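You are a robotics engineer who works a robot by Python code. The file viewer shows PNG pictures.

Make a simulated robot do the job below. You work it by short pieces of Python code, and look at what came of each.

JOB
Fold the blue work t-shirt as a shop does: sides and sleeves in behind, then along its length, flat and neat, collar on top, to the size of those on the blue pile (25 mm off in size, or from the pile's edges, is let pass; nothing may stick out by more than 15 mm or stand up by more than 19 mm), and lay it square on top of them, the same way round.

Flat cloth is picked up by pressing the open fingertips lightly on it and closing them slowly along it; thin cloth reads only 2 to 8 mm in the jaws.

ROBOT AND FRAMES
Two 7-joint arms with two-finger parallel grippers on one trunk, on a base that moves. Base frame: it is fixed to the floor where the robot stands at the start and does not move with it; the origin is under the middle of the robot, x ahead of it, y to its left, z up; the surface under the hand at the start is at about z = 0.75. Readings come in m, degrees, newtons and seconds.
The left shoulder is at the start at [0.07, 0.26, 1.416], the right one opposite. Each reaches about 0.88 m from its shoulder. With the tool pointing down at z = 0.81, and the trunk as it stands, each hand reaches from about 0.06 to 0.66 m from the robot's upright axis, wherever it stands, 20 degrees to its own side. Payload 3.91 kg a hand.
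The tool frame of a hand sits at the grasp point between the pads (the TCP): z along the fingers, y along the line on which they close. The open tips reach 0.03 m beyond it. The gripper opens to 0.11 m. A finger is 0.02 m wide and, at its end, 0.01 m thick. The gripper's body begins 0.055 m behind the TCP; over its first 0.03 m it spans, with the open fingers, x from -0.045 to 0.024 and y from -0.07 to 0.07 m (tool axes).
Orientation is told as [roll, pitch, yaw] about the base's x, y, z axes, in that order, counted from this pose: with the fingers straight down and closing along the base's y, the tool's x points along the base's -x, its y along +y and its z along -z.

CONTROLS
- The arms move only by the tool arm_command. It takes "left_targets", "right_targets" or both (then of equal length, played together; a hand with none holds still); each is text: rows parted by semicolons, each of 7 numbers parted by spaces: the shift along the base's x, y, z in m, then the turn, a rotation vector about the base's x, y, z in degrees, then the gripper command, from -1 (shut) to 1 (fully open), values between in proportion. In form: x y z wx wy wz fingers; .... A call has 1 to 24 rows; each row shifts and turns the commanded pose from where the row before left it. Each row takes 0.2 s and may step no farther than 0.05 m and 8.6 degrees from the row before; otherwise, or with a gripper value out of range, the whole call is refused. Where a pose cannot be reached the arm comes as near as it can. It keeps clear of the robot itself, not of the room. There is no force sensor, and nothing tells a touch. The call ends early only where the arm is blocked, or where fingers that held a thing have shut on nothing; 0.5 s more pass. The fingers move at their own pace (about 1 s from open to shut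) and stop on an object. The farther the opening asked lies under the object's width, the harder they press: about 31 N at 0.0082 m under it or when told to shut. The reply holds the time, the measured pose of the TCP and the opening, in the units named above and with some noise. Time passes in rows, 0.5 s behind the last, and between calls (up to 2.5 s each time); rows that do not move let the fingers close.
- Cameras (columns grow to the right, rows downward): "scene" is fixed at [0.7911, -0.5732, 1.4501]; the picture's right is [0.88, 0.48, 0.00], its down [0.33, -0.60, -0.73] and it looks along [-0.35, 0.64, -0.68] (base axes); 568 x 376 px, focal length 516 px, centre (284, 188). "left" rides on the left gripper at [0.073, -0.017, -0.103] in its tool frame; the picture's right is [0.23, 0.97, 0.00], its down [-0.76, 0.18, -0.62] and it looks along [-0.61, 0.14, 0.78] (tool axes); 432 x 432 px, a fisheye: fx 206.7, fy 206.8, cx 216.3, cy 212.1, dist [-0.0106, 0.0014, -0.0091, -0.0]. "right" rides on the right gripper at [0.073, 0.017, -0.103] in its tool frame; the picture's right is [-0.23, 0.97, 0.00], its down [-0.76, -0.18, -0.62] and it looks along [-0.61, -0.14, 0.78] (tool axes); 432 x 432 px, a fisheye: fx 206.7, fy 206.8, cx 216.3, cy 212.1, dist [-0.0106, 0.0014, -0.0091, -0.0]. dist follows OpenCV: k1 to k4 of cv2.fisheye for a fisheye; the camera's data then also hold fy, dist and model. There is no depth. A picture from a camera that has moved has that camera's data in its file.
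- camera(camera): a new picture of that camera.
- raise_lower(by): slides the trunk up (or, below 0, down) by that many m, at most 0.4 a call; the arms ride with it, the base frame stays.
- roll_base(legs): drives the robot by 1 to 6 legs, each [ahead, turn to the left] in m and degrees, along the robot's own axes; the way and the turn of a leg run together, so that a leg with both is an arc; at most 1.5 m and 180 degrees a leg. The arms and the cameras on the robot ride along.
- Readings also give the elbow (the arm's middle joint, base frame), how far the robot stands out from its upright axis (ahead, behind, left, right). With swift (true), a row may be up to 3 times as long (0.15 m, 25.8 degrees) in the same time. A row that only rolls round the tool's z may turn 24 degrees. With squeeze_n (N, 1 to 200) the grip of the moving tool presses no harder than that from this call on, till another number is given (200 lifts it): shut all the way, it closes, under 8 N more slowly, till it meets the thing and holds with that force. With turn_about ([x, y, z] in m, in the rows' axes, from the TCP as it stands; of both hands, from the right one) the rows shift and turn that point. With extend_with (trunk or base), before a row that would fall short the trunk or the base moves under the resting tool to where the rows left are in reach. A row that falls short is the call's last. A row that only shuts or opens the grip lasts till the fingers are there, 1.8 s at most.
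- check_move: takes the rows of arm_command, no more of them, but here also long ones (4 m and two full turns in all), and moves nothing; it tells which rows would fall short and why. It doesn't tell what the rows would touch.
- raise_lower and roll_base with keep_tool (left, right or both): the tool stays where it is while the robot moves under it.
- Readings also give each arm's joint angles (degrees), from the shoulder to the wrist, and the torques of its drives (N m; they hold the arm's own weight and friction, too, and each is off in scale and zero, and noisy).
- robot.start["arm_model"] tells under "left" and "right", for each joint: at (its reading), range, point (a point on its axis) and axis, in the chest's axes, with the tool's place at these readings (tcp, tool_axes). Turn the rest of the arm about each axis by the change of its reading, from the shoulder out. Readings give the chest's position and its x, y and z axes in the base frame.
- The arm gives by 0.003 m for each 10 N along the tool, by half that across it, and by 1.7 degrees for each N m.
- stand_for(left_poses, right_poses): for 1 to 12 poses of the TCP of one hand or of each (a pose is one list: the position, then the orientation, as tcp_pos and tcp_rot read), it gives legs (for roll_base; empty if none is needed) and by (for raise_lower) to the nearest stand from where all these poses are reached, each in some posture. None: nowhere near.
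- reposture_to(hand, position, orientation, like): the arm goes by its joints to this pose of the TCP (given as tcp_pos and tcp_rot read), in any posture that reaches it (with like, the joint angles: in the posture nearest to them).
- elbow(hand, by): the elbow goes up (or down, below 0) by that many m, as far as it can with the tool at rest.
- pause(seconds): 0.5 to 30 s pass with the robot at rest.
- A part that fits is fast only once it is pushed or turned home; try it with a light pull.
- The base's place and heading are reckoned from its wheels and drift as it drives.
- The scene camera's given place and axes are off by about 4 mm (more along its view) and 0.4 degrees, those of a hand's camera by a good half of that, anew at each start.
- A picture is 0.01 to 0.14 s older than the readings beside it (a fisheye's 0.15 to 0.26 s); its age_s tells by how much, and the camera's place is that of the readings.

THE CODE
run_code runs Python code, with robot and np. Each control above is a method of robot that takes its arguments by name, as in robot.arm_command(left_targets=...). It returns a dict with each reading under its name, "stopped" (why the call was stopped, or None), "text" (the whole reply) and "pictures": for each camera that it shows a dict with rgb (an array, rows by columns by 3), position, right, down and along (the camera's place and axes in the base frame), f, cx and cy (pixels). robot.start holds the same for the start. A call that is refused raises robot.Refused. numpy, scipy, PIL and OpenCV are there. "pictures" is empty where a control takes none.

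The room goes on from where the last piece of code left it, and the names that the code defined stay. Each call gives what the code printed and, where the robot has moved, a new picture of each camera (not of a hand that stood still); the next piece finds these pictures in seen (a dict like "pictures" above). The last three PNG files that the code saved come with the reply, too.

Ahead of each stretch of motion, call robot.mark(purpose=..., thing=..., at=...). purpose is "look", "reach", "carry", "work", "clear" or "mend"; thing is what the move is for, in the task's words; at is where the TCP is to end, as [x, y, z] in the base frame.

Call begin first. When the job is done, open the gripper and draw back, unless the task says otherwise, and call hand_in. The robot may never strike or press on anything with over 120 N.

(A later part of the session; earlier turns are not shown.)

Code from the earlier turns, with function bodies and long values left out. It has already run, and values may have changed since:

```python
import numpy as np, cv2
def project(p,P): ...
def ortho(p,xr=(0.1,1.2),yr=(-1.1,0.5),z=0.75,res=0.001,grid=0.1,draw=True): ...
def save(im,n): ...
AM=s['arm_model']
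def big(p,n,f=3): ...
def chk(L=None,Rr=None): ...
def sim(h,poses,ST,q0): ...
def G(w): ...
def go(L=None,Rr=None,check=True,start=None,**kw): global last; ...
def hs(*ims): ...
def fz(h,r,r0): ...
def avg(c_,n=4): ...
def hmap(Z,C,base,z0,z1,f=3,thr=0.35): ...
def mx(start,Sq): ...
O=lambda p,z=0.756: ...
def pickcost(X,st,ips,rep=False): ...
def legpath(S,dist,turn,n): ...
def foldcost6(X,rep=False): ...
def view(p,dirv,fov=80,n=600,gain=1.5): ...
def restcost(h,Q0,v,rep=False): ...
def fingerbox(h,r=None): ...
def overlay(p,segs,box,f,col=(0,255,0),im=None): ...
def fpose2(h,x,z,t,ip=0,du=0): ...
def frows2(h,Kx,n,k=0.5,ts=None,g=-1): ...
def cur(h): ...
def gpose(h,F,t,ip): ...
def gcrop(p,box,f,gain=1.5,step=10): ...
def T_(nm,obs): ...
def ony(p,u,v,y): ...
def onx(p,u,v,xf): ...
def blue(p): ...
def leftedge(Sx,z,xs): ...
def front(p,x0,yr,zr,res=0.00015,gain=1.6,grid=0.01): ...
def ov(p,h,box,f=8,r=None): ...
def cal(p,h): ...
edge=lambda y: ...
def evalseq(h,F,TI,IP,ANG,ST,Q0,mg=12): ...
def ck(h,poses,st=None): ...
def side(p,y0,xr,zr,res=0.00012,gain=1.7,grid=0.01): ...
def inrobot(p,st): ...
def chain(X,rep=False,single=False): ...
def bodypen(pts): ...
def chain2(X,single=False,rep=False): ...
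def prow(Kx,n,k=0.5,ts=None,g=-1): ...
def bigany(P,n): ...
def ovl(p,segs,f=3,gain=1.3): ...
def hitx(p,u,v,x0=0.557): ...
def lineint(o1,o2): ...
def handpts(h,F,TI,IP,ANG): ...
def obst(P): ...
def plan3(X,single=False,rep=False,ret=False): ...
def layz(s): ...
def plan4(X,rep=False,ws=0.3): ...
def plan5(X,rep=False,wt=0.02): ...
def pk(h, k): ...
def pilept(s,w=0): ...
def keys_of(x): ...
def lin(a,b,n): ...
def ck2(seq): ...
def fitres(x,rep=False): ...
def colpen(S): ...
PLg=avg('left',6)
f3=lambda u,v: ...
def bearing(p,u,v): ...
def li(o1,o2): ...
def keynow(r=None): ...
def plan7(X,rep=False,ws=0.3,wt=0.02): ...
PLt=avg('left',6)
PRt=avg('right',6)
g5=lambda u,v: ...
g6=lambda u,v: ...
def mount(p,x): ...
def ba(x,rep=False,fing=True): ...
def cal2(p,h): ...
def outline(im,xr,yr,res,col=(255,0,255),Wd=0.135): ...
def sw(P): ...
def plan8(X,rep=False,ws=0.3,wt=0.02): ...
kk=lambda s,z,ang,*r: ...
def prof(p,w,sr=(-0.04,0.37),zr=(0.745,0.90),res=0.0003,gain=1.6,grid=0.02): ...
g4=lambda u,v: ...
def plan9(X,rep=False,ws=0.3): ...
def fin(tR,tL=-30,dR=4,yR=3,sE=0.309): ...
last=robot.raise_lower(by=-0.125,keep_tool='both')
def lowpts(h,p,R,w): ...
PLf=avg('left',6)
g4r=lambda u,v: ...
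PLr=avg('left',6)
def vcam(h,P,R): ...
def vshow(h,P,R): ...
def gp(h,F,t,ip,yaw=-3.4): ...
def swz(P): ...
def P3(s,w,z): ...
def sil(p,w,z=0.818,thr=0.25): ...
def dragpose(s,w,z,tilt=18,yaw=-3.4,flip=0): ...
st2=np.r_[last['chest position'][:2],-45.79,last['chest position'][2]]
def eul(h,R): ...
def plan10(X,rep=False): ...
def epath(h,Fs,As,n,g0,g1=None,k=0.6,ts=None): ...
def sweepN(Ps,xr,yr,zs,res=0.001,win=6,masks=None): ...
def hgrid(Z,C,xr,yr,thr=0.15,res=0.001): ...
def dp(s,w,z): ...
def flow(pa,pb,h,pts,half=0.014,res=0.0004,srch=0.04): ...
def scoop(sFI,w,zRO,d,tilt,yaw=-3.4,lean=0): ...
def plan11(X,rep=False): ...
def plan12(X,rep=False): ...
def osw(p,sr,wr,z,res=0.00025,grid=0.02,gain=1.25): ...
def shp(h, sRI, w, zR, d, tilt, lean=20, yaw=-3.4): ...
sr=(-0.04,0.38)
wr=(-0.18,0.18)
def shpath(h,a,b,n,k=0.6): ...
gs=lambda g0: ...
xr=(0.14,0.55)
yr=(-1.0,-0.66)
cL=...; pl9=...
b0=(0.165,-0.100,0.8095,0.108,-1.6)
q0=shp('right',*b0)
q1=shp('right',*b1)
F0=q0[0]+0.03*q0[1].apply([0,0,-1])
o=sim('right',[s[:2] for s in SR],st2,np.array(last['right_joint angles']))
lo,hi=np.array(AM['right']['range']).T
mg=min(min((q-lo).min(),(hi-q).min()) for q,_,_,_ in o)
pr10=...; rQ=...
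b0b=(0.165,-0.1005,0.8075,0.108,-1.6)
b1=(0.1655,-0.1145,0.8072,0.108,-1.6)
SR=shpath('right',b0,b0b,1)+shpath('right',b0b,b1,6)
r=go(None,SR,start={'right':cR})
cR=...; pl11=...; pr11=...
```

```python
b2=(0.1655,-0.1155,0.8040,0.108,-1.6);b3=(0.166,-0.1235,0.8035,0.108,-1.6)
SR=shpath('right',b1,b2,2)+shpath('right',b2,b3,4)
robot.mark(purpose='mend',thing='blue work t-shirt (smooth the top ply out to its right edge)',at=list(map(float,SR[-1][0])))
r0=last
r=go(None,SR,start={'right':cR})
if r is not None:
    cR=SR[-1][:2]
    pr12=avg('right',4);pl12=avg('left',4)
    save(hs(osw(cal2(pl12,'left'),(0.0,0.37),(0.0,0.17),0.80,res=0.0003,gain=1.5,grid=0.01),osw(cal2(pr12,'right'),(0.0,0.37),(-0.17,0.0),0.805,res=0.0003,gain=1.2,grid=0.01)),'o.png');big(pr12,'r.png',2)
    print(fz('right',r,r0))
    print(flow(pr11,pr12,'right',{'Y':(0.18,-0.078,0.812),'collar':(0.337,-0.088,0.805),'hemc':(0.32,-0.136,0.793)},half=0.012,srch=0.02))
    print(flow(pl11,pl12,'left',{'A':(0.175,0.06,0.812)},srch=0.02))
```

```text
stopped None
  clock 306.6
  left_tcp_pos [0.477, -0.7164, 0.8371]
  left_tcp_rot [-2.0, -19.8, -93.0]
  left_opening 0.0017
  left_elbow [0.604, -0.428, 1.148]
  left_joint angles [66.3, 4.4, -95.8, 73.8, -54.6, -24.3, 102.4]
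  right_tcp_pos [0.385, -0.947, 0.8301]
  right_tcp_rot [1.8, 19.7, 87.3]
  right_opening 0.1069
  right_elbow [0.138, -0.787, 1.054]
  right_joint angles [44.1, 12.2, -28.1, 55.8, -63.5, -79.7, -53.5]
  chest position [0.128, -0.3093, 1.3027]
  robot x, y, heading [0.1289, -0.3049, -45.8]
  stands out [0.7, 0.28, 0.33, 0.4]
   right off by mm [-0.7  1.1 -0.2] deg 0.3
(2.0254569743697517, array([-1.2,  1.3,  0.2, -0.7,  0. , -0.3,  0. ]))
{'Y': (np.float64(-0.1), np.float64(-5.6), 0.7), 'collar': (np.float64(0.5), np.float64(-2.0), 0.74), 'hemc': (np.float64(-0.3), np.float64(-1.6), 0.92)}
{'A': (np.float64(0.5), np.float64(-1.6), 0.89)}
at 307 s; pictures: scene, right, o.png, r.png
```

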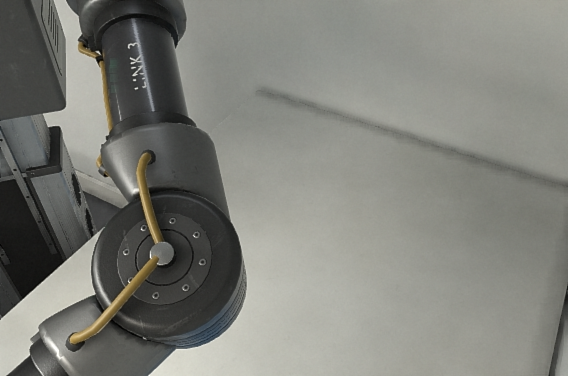

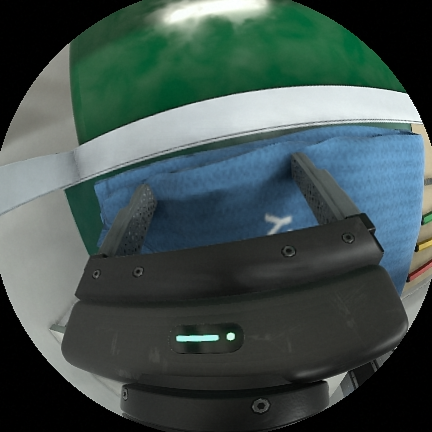

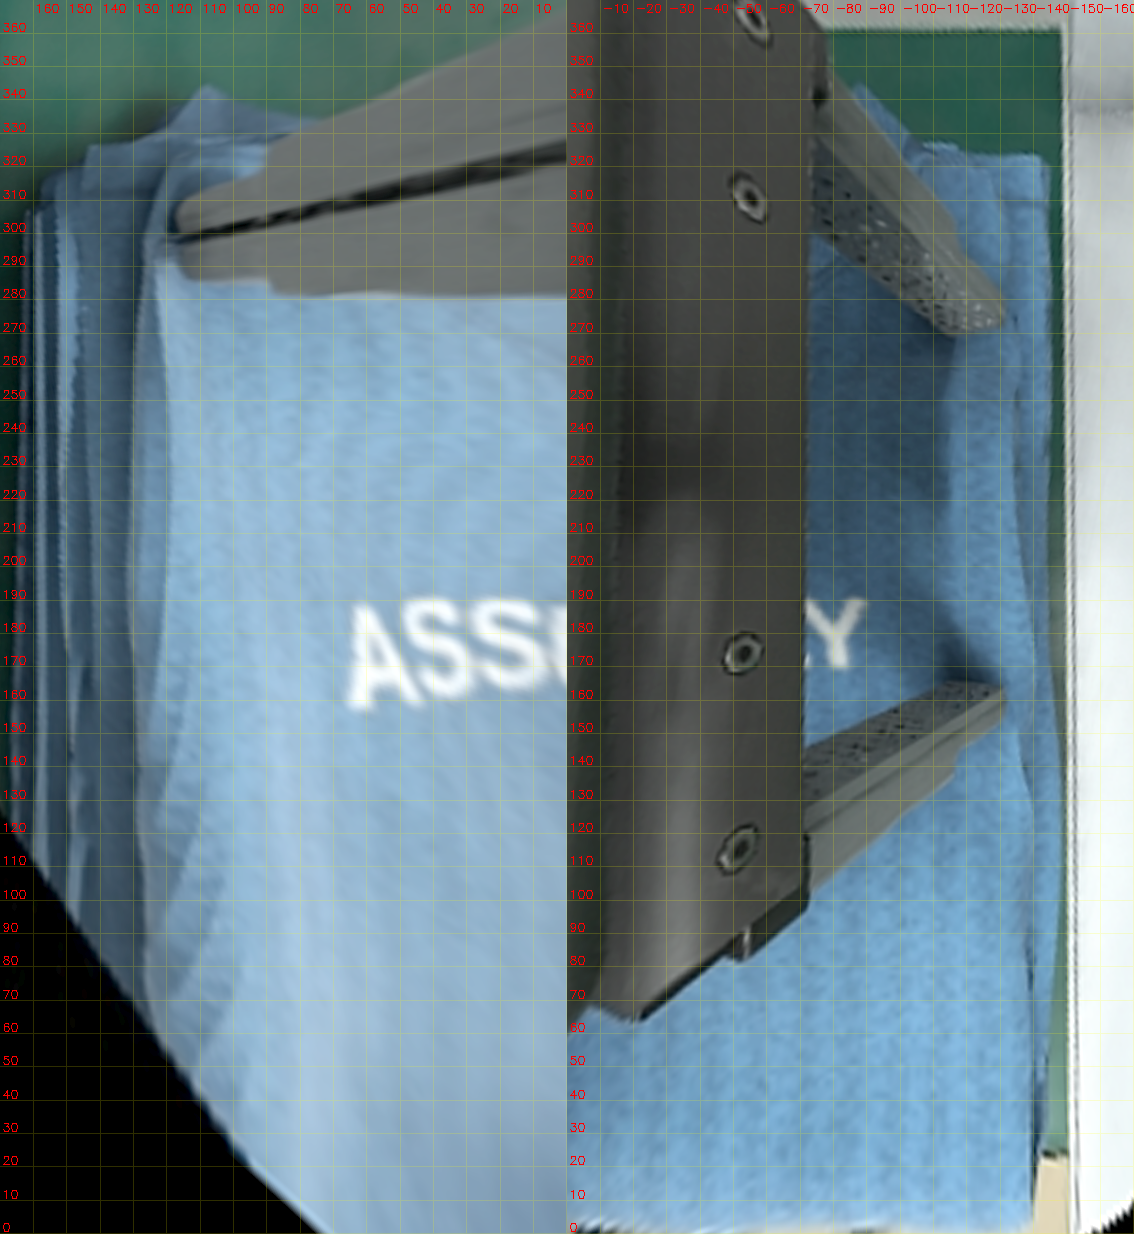

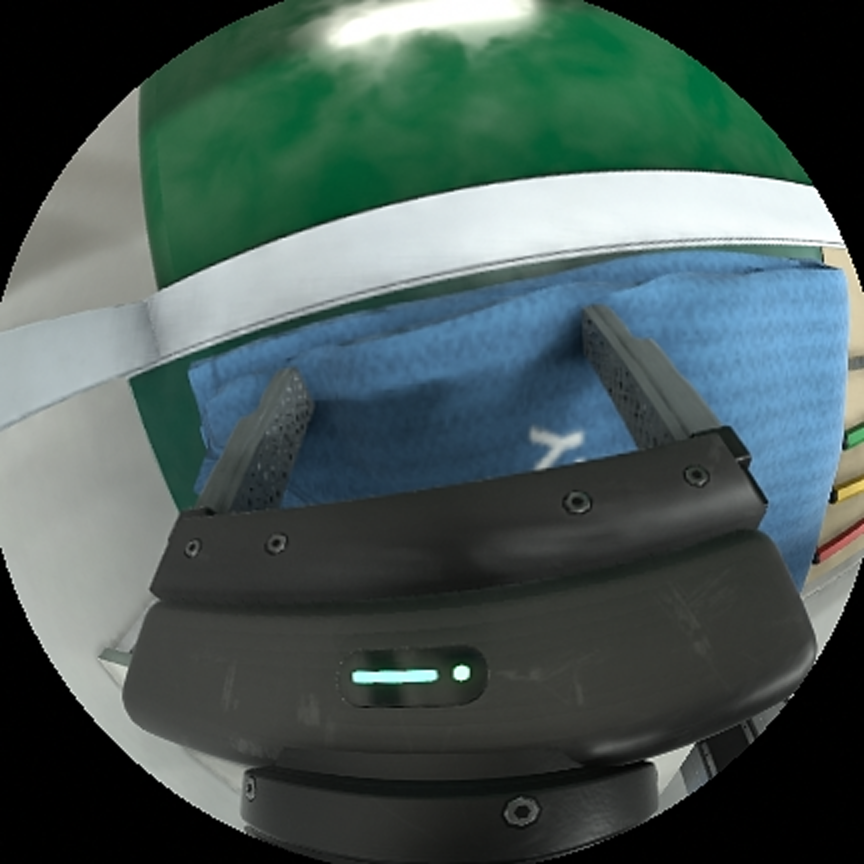

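```python
a6=(0.2945,0.113,0.806,0.005,-2);a7=(0.294,0.1135,0.8085,0.024,1)
SL=[(*shp('left',*a6),-1)]+shpath('left',a6,a7,3)
Fa=SL[-1][0]+0.03*SL[-1][1].apply([0,0,-1])
S2=epath('left',[Fa,Fa+[0,0.001,0.03],P3(0.30,0.11,0.90)],[(1,20,-3.4),(-1,19,-3.4),(-15,13,-3.4)],9,0,ts=[0,1,2.5])
S2=[(p,R,g) for (p,R,_),g in zip(S2,gs(G(0.024)))]
SL=SL+S2
Fb=cR[0]+0.03*cR[1].apply([0,0,-1])
SR=epath('right',[Fb,Fb+[0.001,0,0.016],Fb+[0.016,0.002,0.045],P3(0.262,-0.118,0.888)],[(-1.6,20,-3.4),(0,20,-3.4),(8,22,-3.4),(16,24,-3.4)],13,G(0.108),1,ts=[0,1,2,3.2])
o=sim('right',[s[:2] for s in SR[::3]],st2,np.array(last['right_joint angles']))
print(len(SL),len(SR),mx(cL,SL),mx(cR,SR))
robot.mark(purpose='clear',thing='blue work t-shirt',at=list(map(float,SL[-1][0])))
r=go(SL,SR,start={'left':cL,'right':cR})
if r is not None:
    cL,cR=SL[-1][:2],SR[-1][:2]
    plA=avg('left',6);prA=avg('right',6);LA=cal2(plA,'left');RA=cal2(prA,'right')
    print(swz(np.array(LA['position'])),swz(np.array(RA['position'])))
    save(hs(osw(LA,sr,wr,0.805,res=0.0004),osw(RA,sr,wr,0.805,res=0.0004)),'o.png')
    big(plA,'l.png',2);big(prA,'r.png',2)
```

```text
r [ 0.39 -0.95  0.83] -45 [ 44  12 -28  56 -64 -80 -53] err 0 margin 20 el [ 0.14 -0.79  1.05] rel [ 0.35 -0.33 -0.25]
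r [ 0.39 -0.95  0.84] -45 [ 44  12 -25  58 -67 -82 -52] err 0 margin 17 el [ 0.14 -0.79  1.05] rel [ 0.35 -0.33 -0.25]
r [ 0.39 -0.95  0.87] -45 [ 41  13 -21  67 -70 -82 -48] err 0 margin 14 el [ 0.13 -0.78  1.04] rel [ 0.34 -0.33 -0.26]
r [ 0.41 -0.94  0.9 ] -45 [ 40  13 -20  74 -71 -81 -46] err 0 margin 13 el [ 0.12 -0.78  1.04] rel [ 0.33 -0.33 -0.26]
r [ 0.42 -0.94  0.91] -45 [ 40  12 -19  76 -70 -81 -45] err 0 margin 14 el [ 0.12 -0.78  1.04] rel [ 0.33 -0.33 -0.26]
13 13 (np.float64(0.014), np.float64(3.7)) (np.float64(0.011), np.float64(3.2))
stopped None
  clock 310.3
  left_tcp_pos [0.4862, -0.7234, 0.9287]
  left_tcp_rot [-15.3, -12.4, -90.2]
  left_opening 0.1099
  left_elbow [0.617, -0.444, 1.204]
  left_joint angles [74.8, 4.2, -87.5, 69.4, -69.3, -3.8, 105.5]
  right_tcp_pos [0.4191, -0.9425, 0.9138]
  right_tcp_rot [-17.0, 23.0, 79.9]
  right_opening 0.1099
  right_elbow [0.124, -0.78, 1.039]
  right_joint angles [40.6, 12.2, -18.4, 76.1, -71.2, -81.4, -44.7]
  chest position [0.1283, -0.3098, 1.3018]
  robot x, y, heading [0.1289, -0.3049, -45.8]
  stands out [0.72, 0.28, 0.33, 0.4]
   left off by mm [0.3 0.3 0.5] deg 0.3
   right off by mm [-0.6  0.2 -0.5] deg 0.4
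[0.3143     0.212      1.01304752] [ 0.2059     -0.1311      1.02812666]
at 310 s; pictures: scene, right, left, o.png, l.png, r.png
```

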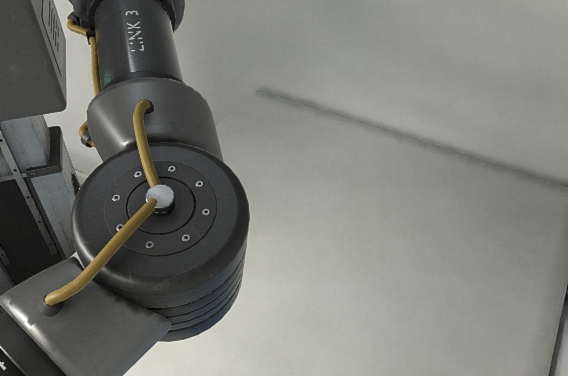

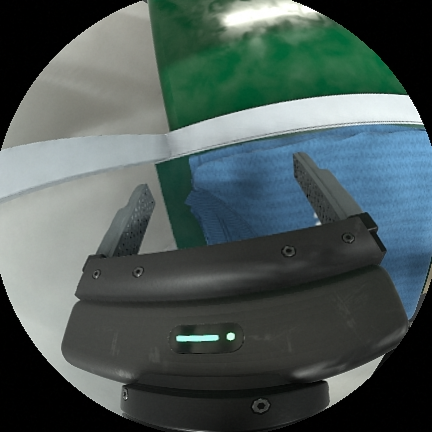

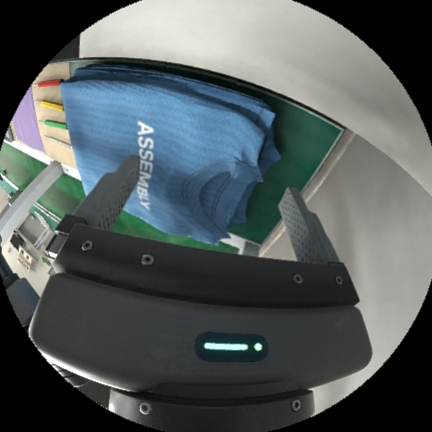

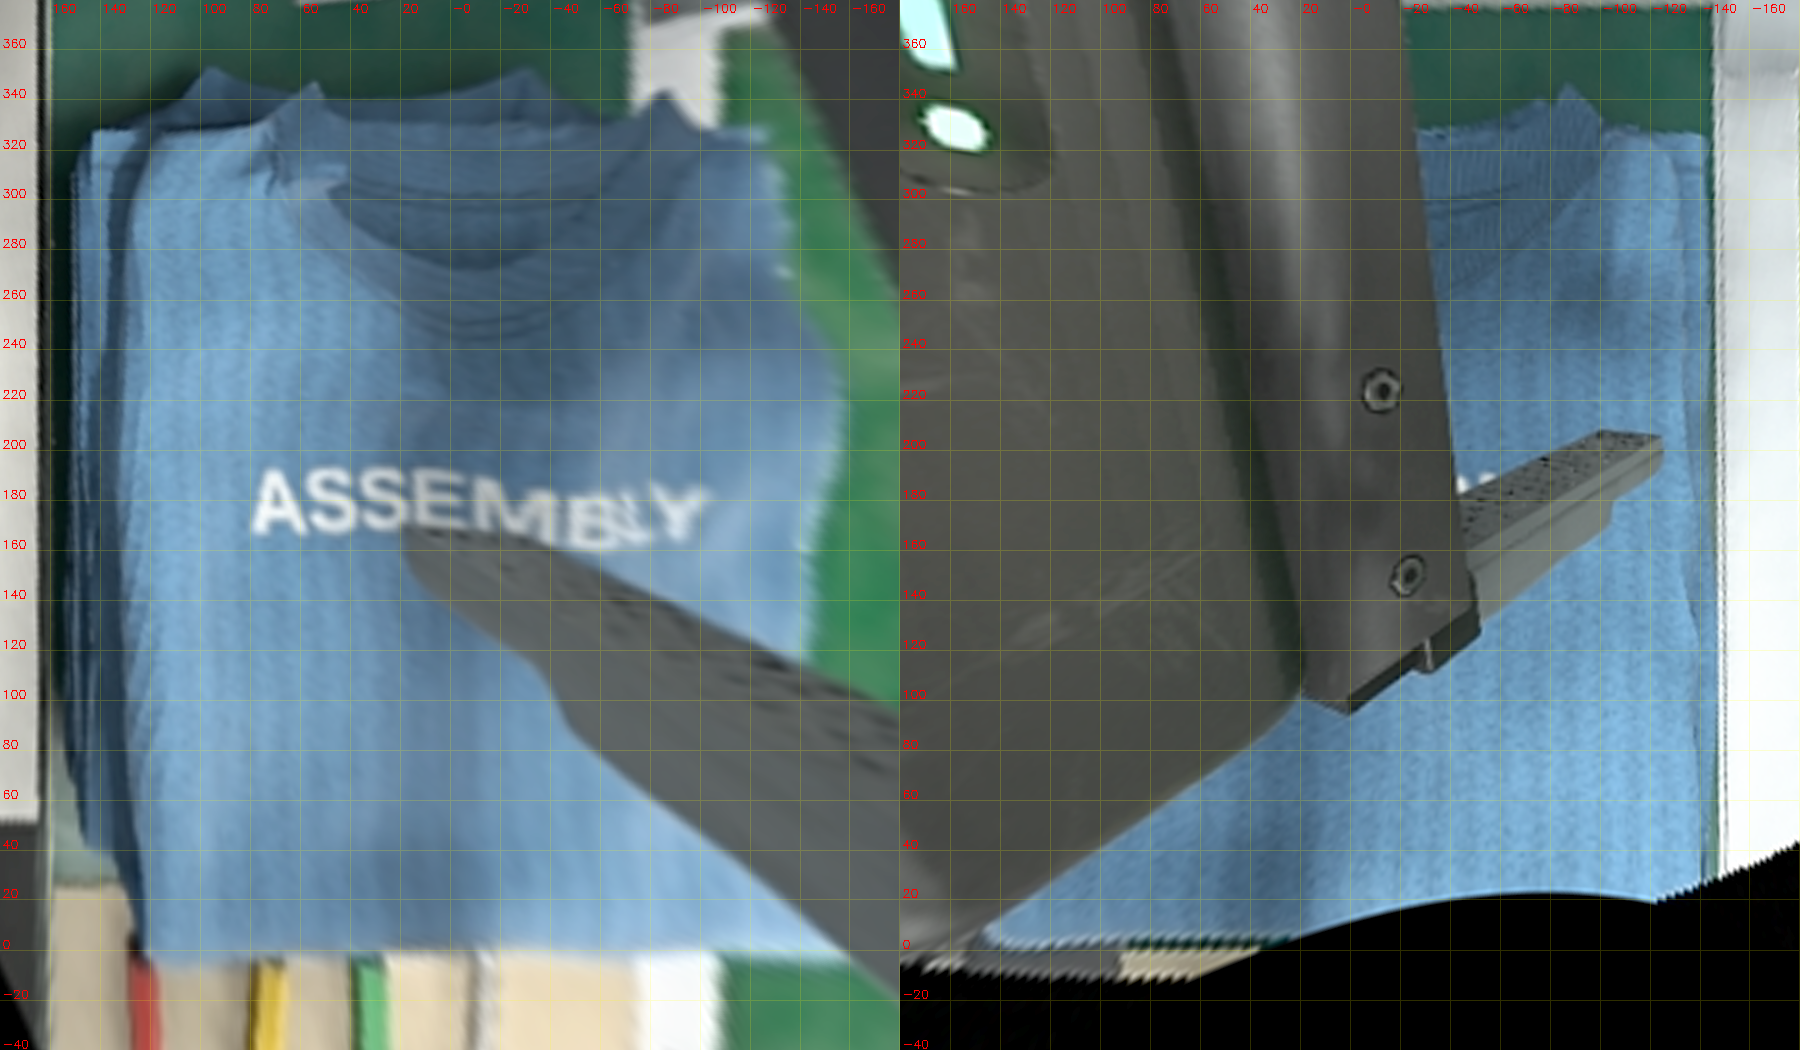

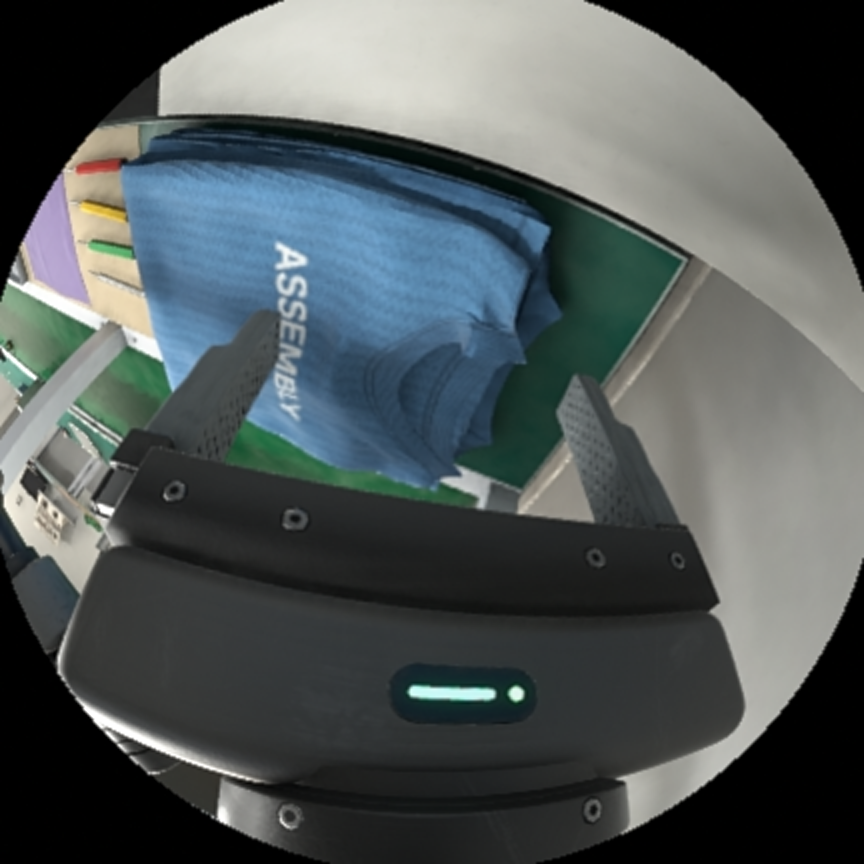

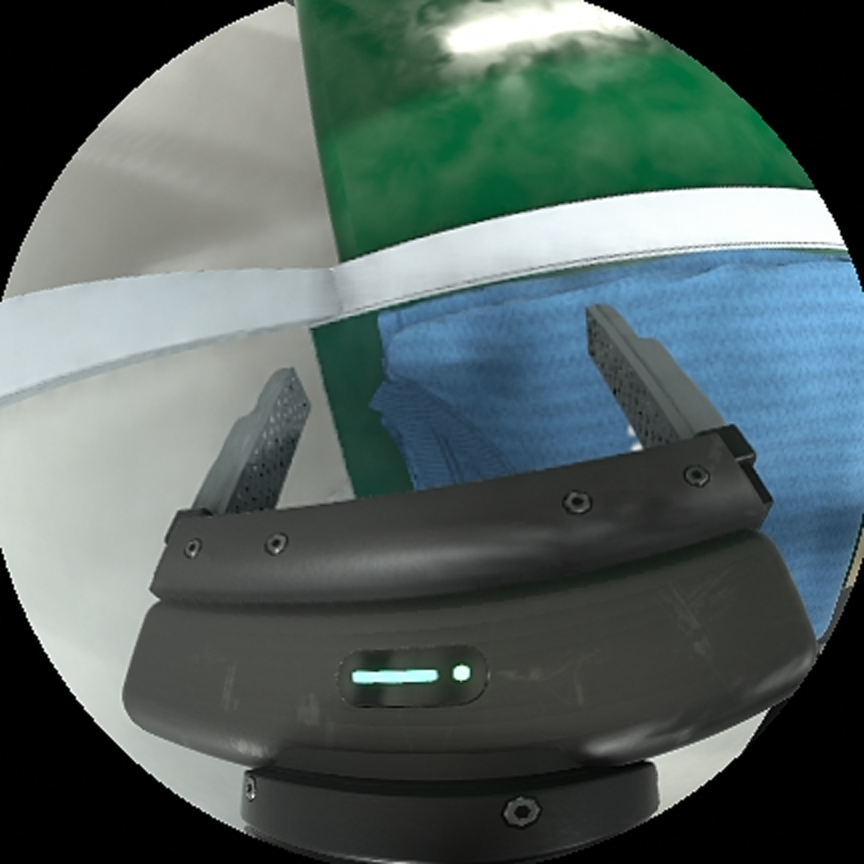

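```python
save(osw(LA,(0.14,0.37),(0.0,0.17),0.80,res=0.0002,gain=1.6,grid=0.01),'l.png')
save(osw(RA,(0.14,0.37),(-0.17,0.0),0.80,res=0.0002,gain=1.2,grid=0.01),'r.png')
save(gcrop(plA,(180,80,300,250),7,gain=1.5),'c.png')
```

```text
at 310 s; pictures: l.png, r.png, c.png
```

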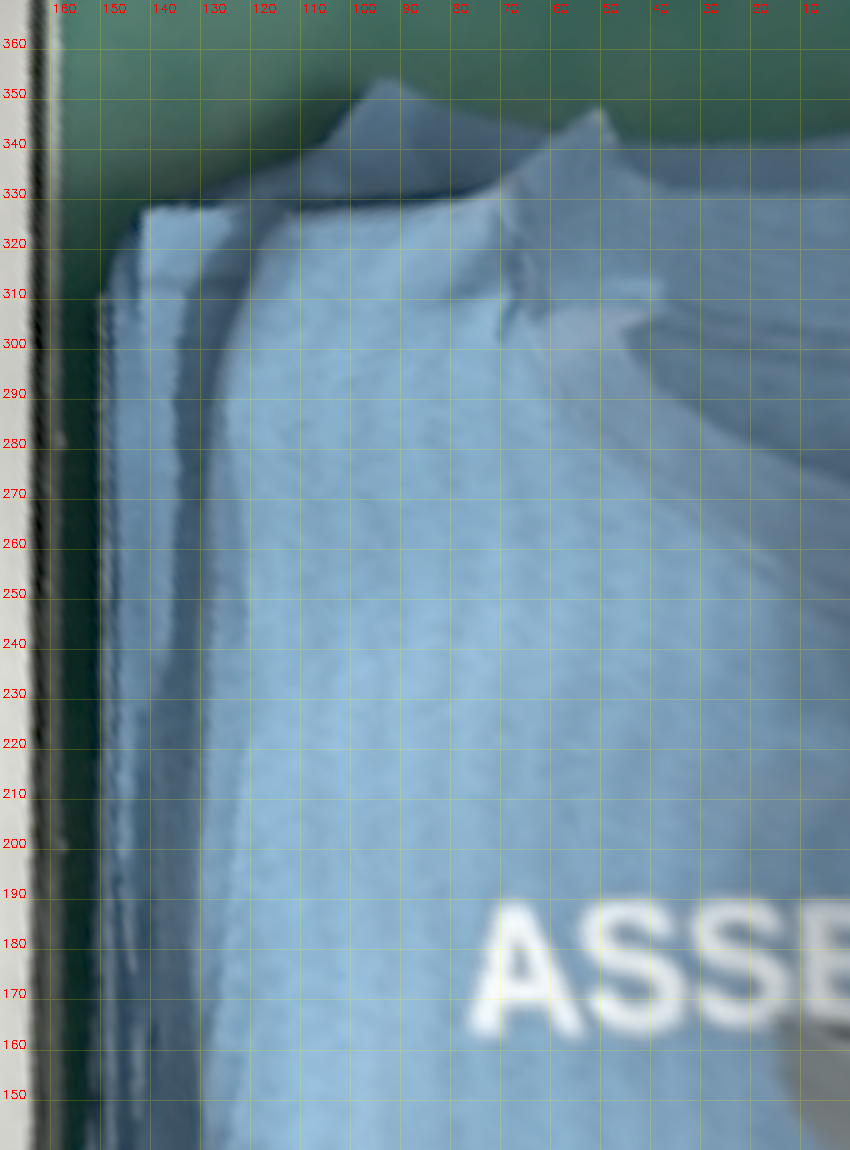

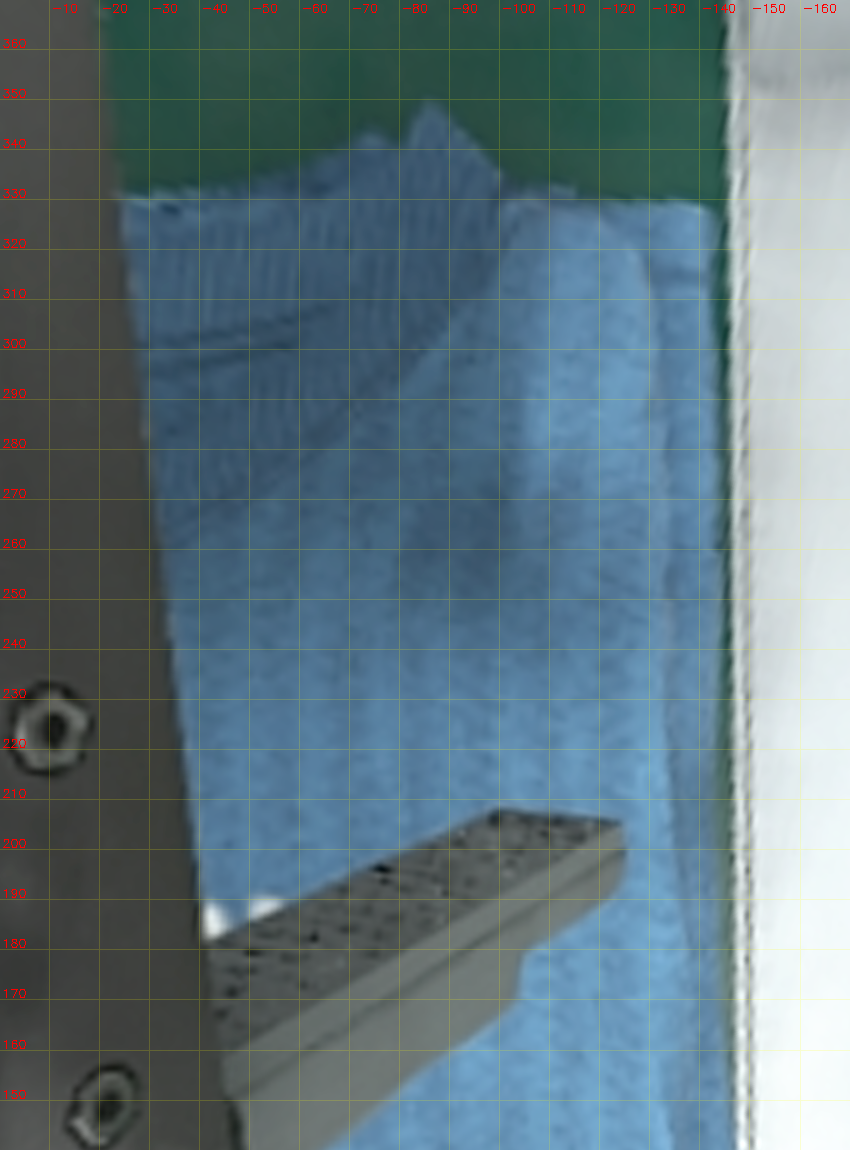

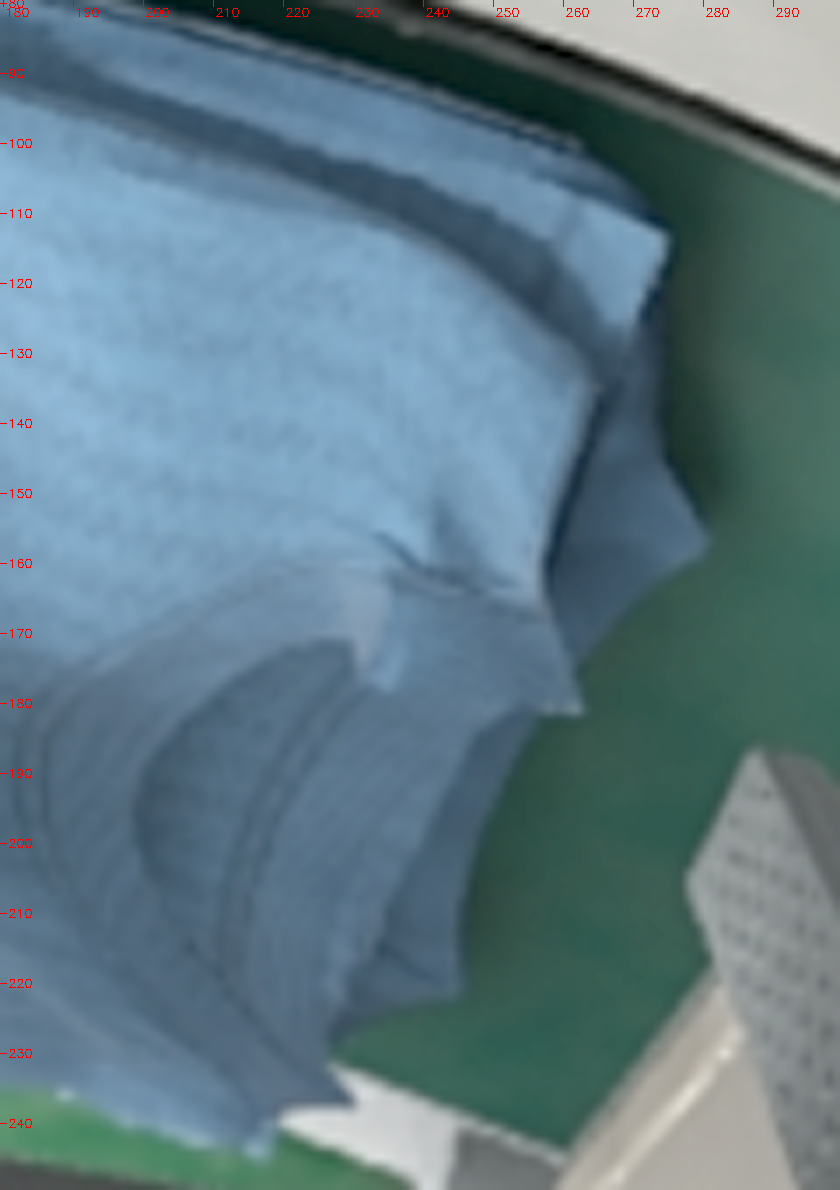

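```python
L_=[(k,v) for k,v in list(globals().items()) if isinstance(v,dict) and 'rgb' in v and 'position' in v]
out=[]
for k,v in L_:
    c=P3(0.30,0.0,0.785);u,w_=project(v,c[None]);d=np.linalg.norm(np.array(v['position'])-c)
    if 0<u[0]<v['rgb'].shape[1] and 0<w_[0]<v['rgb'].shape[0] and d<0.8 and np.dot(c-np.array(v['position']),v['along'])>0: out.append((k,swz(np.array(v['position'])).round(2).tolist(),int(u[0]),int(w_[0])))
print(out[:40])
p0=robot.start['pictures']['scene'];print(robot.start['pictures'].keys())
save(ortho(p0,(0.1,1.1),(-0.6,0.6),0.752,0.001),'o.png')
```

```text
[('P1', [-0.0, 0.24, 1.18], 192, 230), ('pr', [0.26, -0.14, 0.97], 225, 282), ('PR3', [-0.19, 0.4, 0.74], 181, 13), ('pl', [0.29, 0.19, 0.92], 211, 200), ('Rt', [-0.08, -0.13, 1.24], 210, 187), ('Rh', [-0.05, -0.02, 0.94], 241, 214), ('PLa', [0.49, 0.72, 0.99], 88, 344), ('PLb', [0.48, 0.72, 0.91], 93, 365), ('PLc', [0.57, 0.72, 0.9], 87, 335), ('PLd', [0.57, 0.72, 0.89], 86, 338), ('PLe', [0.55, 0.72, 0.89], 92, 340), ('PLbef', [0.3, 0.73, 0.99], 130, 319), ('PLh', [0.31, 0.21, 1.01], 223, 183), ('PRh', [-0.05, -0.02, 0.94], 240, 215), ('PR1', [-0.18, 0.41, 0.72], 170, 1), ('PR2', [-0.18, 0.39, 0.72], 168, 5), ('C_', [-0.19, 0.4, 0.74], 188, 12), ('PRx', [-0.19, 0.4, 0.74], 185, 12), ('Pa', [-0.0, 0.24, 1.18], 195, 230), ('Pm', [-0.0, 0.24, 1.18], 197, 230), ('P0m', [0.26, 0.49, 1.13], 31, 167), ('PLg', [0.43, 0.32, 1.15], 115, 88), ('PRg', [0.13, 0.08, 1.15], 405, 140), ('Lc', [0.43, 0.32, 1.15], 113, 89), ('Rc', [0.13, 0.08, 1.15], 408, 139), ('PLt', [0.03, 0.24, 1.18], 393, 136), ('PRt', [-0.08, -0.13, 1.24], 210, 189), ('Lt', [0.03, 0.24, 1.18], 392, 136), ('PLm', [0.25, 0.24, 0.93], 261, 176), ('PRm', [0.19, -0.12, 1.01], 215, 251), ('Lm', [0.25, 0.24, 0.93], 259, 177), ('Rm_', [0.2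, -0.12, 1.01], 216, 250), ('PLf', [0.33, 0.24, 0.87], 210, 197), ('PRf', [0.31, -0.11, 0.96], 238, 281), ('Lf', [0.33, 0.24, 0.87], 208, 198), ('Rf', [0.31, -0.11, 0.96], 240, 280), ('PLr', [0.35, 0.25, 0.92], 223, 166), ('PRr', [0.31, -0.1, 1.02], 239, 247), ('Lr2', [0.35, 0.25, 0.92], 221, 166), ('Rr2', [0.32, -0.1, 1.02], 241, 246)]
dict_keys(['scene', 'right', 'left'])
at 310 s; pictures: o.png
```

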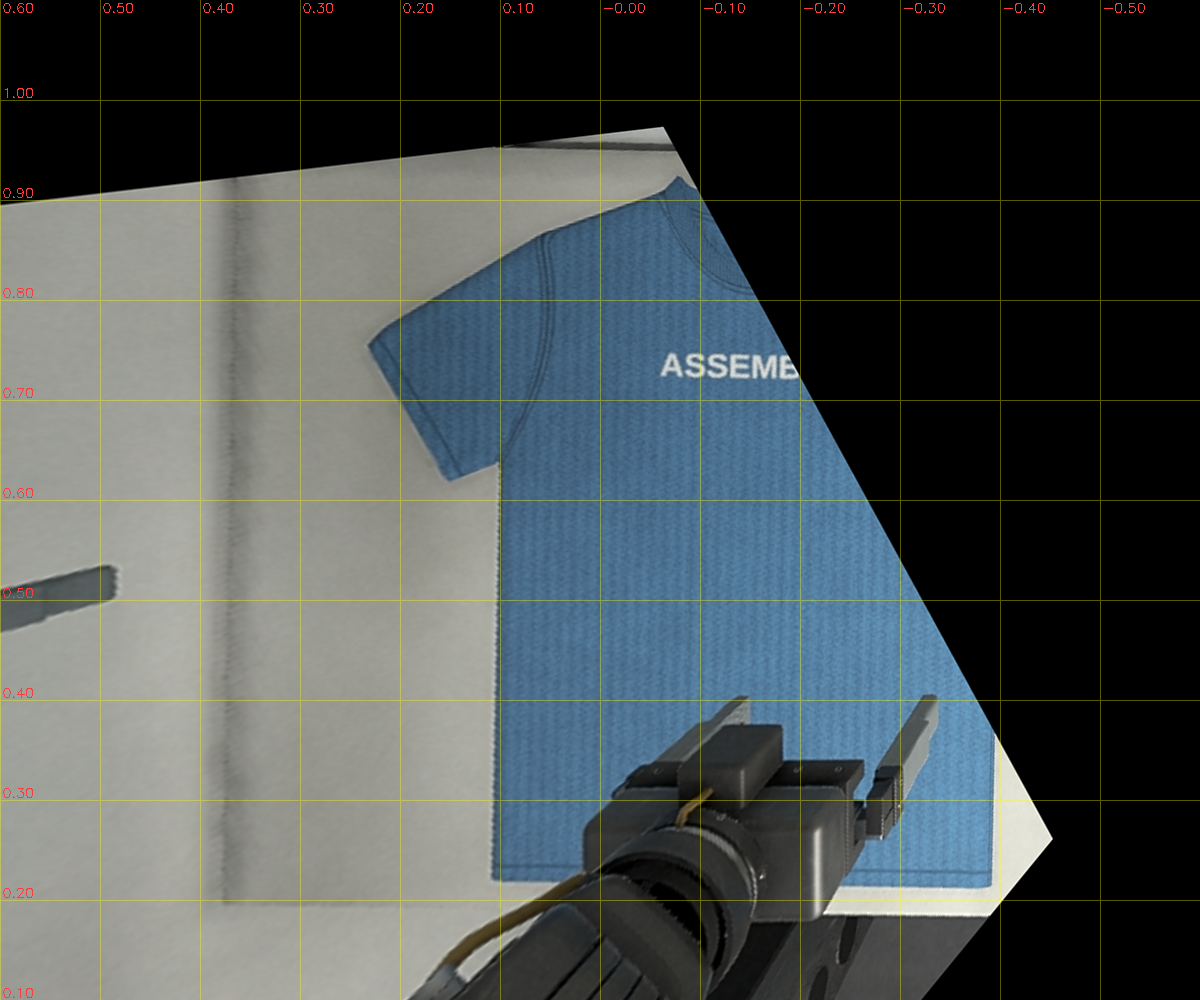

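```python
ims=[osw(cal2(p,h),(-0.04,0.39),(-0.18,0.18),0.783,res=0.0006,gain=1.5) for p,h in ((PRt,'right'),(PLt,'left'),(PLg,'left'))]
save(hs(*ims),'o.png')
save(hs(gcrop(PLf,(180,80,330,260),5,gain=1.7),gcrop(PLr,(180,60,330,240),5,gain=1.7)),'c.png')
```

```text
at 310 s; pictures: o.png, c.png
```

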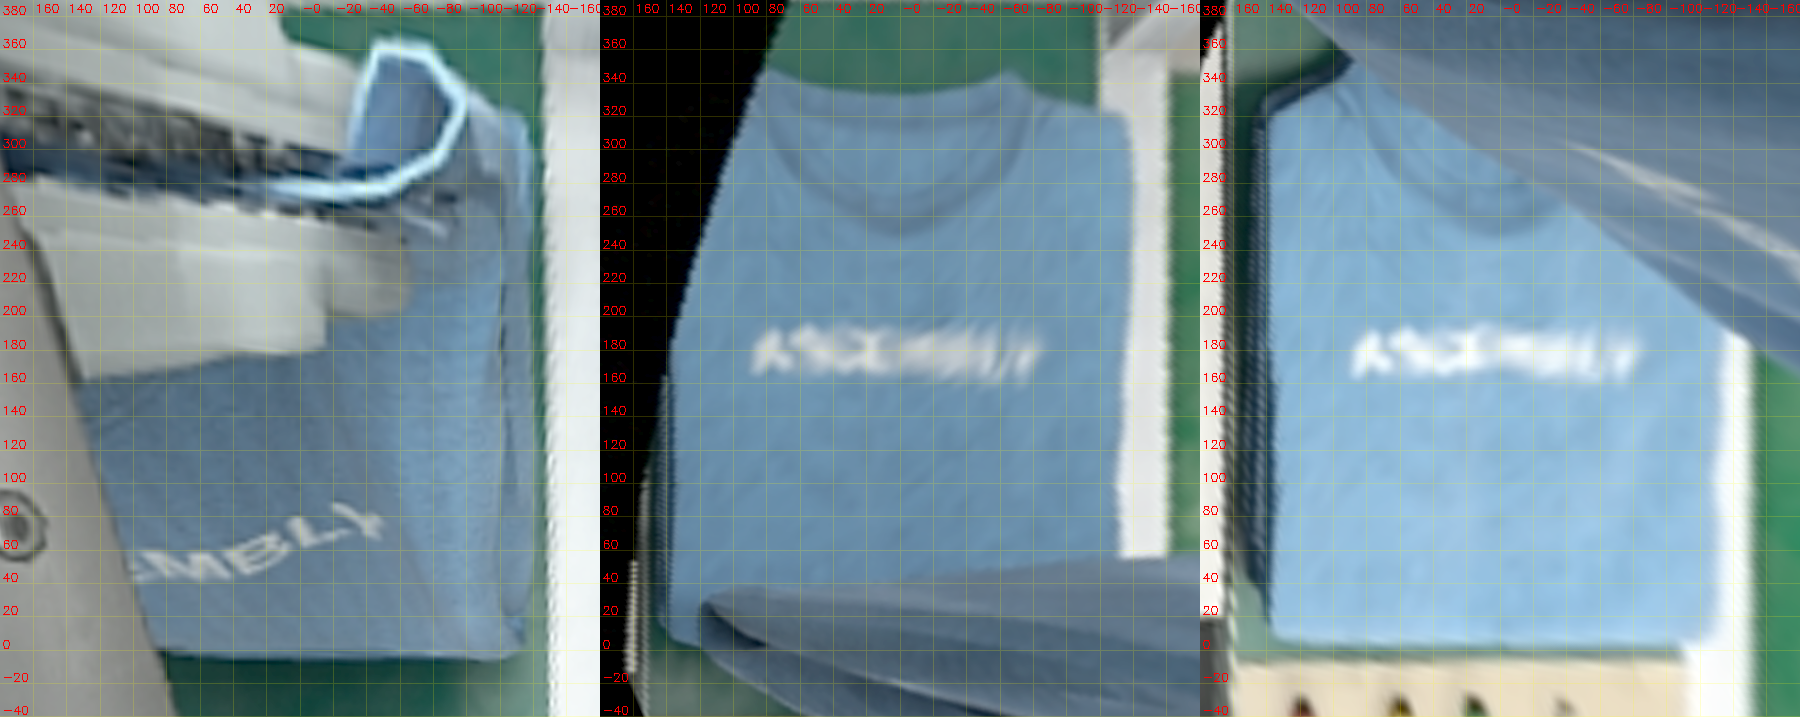

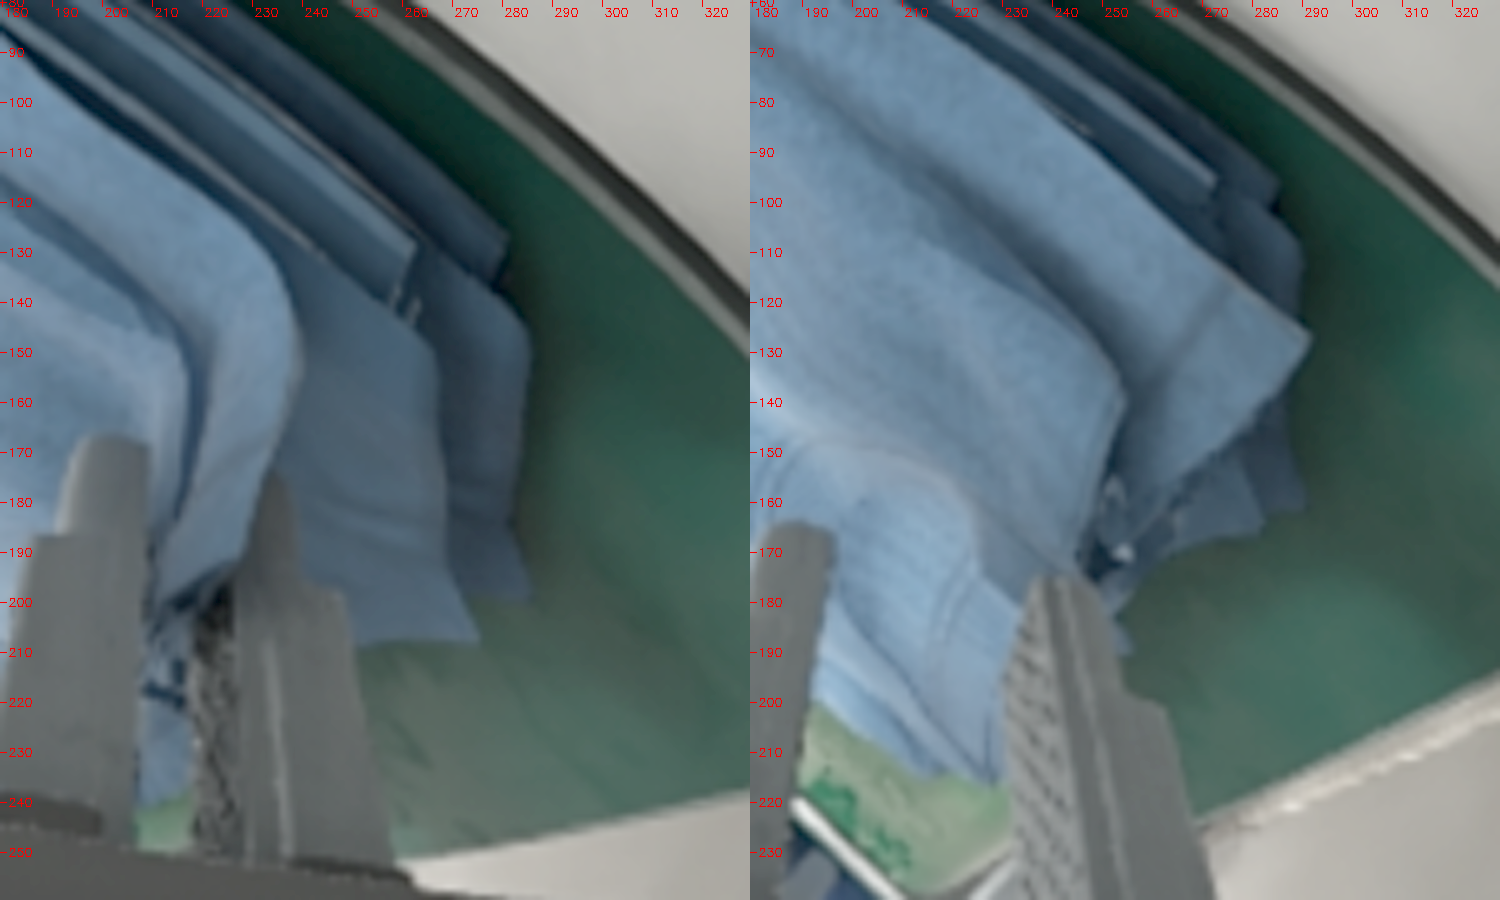

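```python
plA=avg('left',16);prA=avg('right',16);LA=cal2(plA,'left');RA=cal2(prA,'right')
zs=np.arange(0.795,0.84,0.001)
Z,C=sweepN([LA,RA,cal2(pr10,'right'),cal2(pl9,'left')],xr,yr,zs,win=8)
hgrid(Z,C,xr,yr,thr=0.2)
save(hmap(Z,C,ortho(LA,xr,yr,0.81,0.001,draw=False),0.795,0.835,f=2,thr=0.2),'h.png')
L12=cal2(pl12,'left');print(swz(np.array(L12['position'])))
save(np.vstack([prof(LA,-0.12,zr=(0.77,0.86)),prof(L12,-0.06,zr=(0.77,0.86)),prof(LA,0.135,zr=(0.74,0.86))]),'p.png')
```

```text
s\w  120  100   80   60   40   20   -0  -20  -40  -60  -80 -100 -120
  340  795  795    .    .    .    .    .  800  826  802  828  795  799
  320  795  801  795    .    .    .    .  799  802  802  838    .    .
  300  796    .  806  820    .    .    .  799  800  802  807    .    .
  280  799  798  797  804  814  812  810  805    .  808  808  808  810
  260  798  834  821  805  812  815  816  805  821  820    .  819    .
  240  798  812  795  826  815  817  816  807  817    .  837    .    .
  220  798  801  799  799  802    .    .    .  817  817    .    .    .
  200  813  807  807  802  801  804  796    .    .    .    .  820    .
  180  827  812  813  807  801  801    .    .  795  828  816  797  819
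  160  800  814  814  812  804  801    .    .  801  822  821  795  795
  140  796  814  813  814  814  833  825  822  801    .  803    .    .
  120  799  815  812  813  817  801  825  820  811  800    .    .    .
  100  816  816  825  812  816  805  834  832  807  835  839    .    .
   80  820  819  814  811  813  800    .    .  823  829  839    .    .
   60  816  805    .  798  815  799    .    .    .  839    .    .    .
   40  803  803  822  838  818  817    .    .  839    .    .    .    .
   20  815  815  815  824  833  800    .    .    .  816  820  823  833
[0.2851     0.2279     0.90864434]
at 310 s; pictures: h.png, p.png
```

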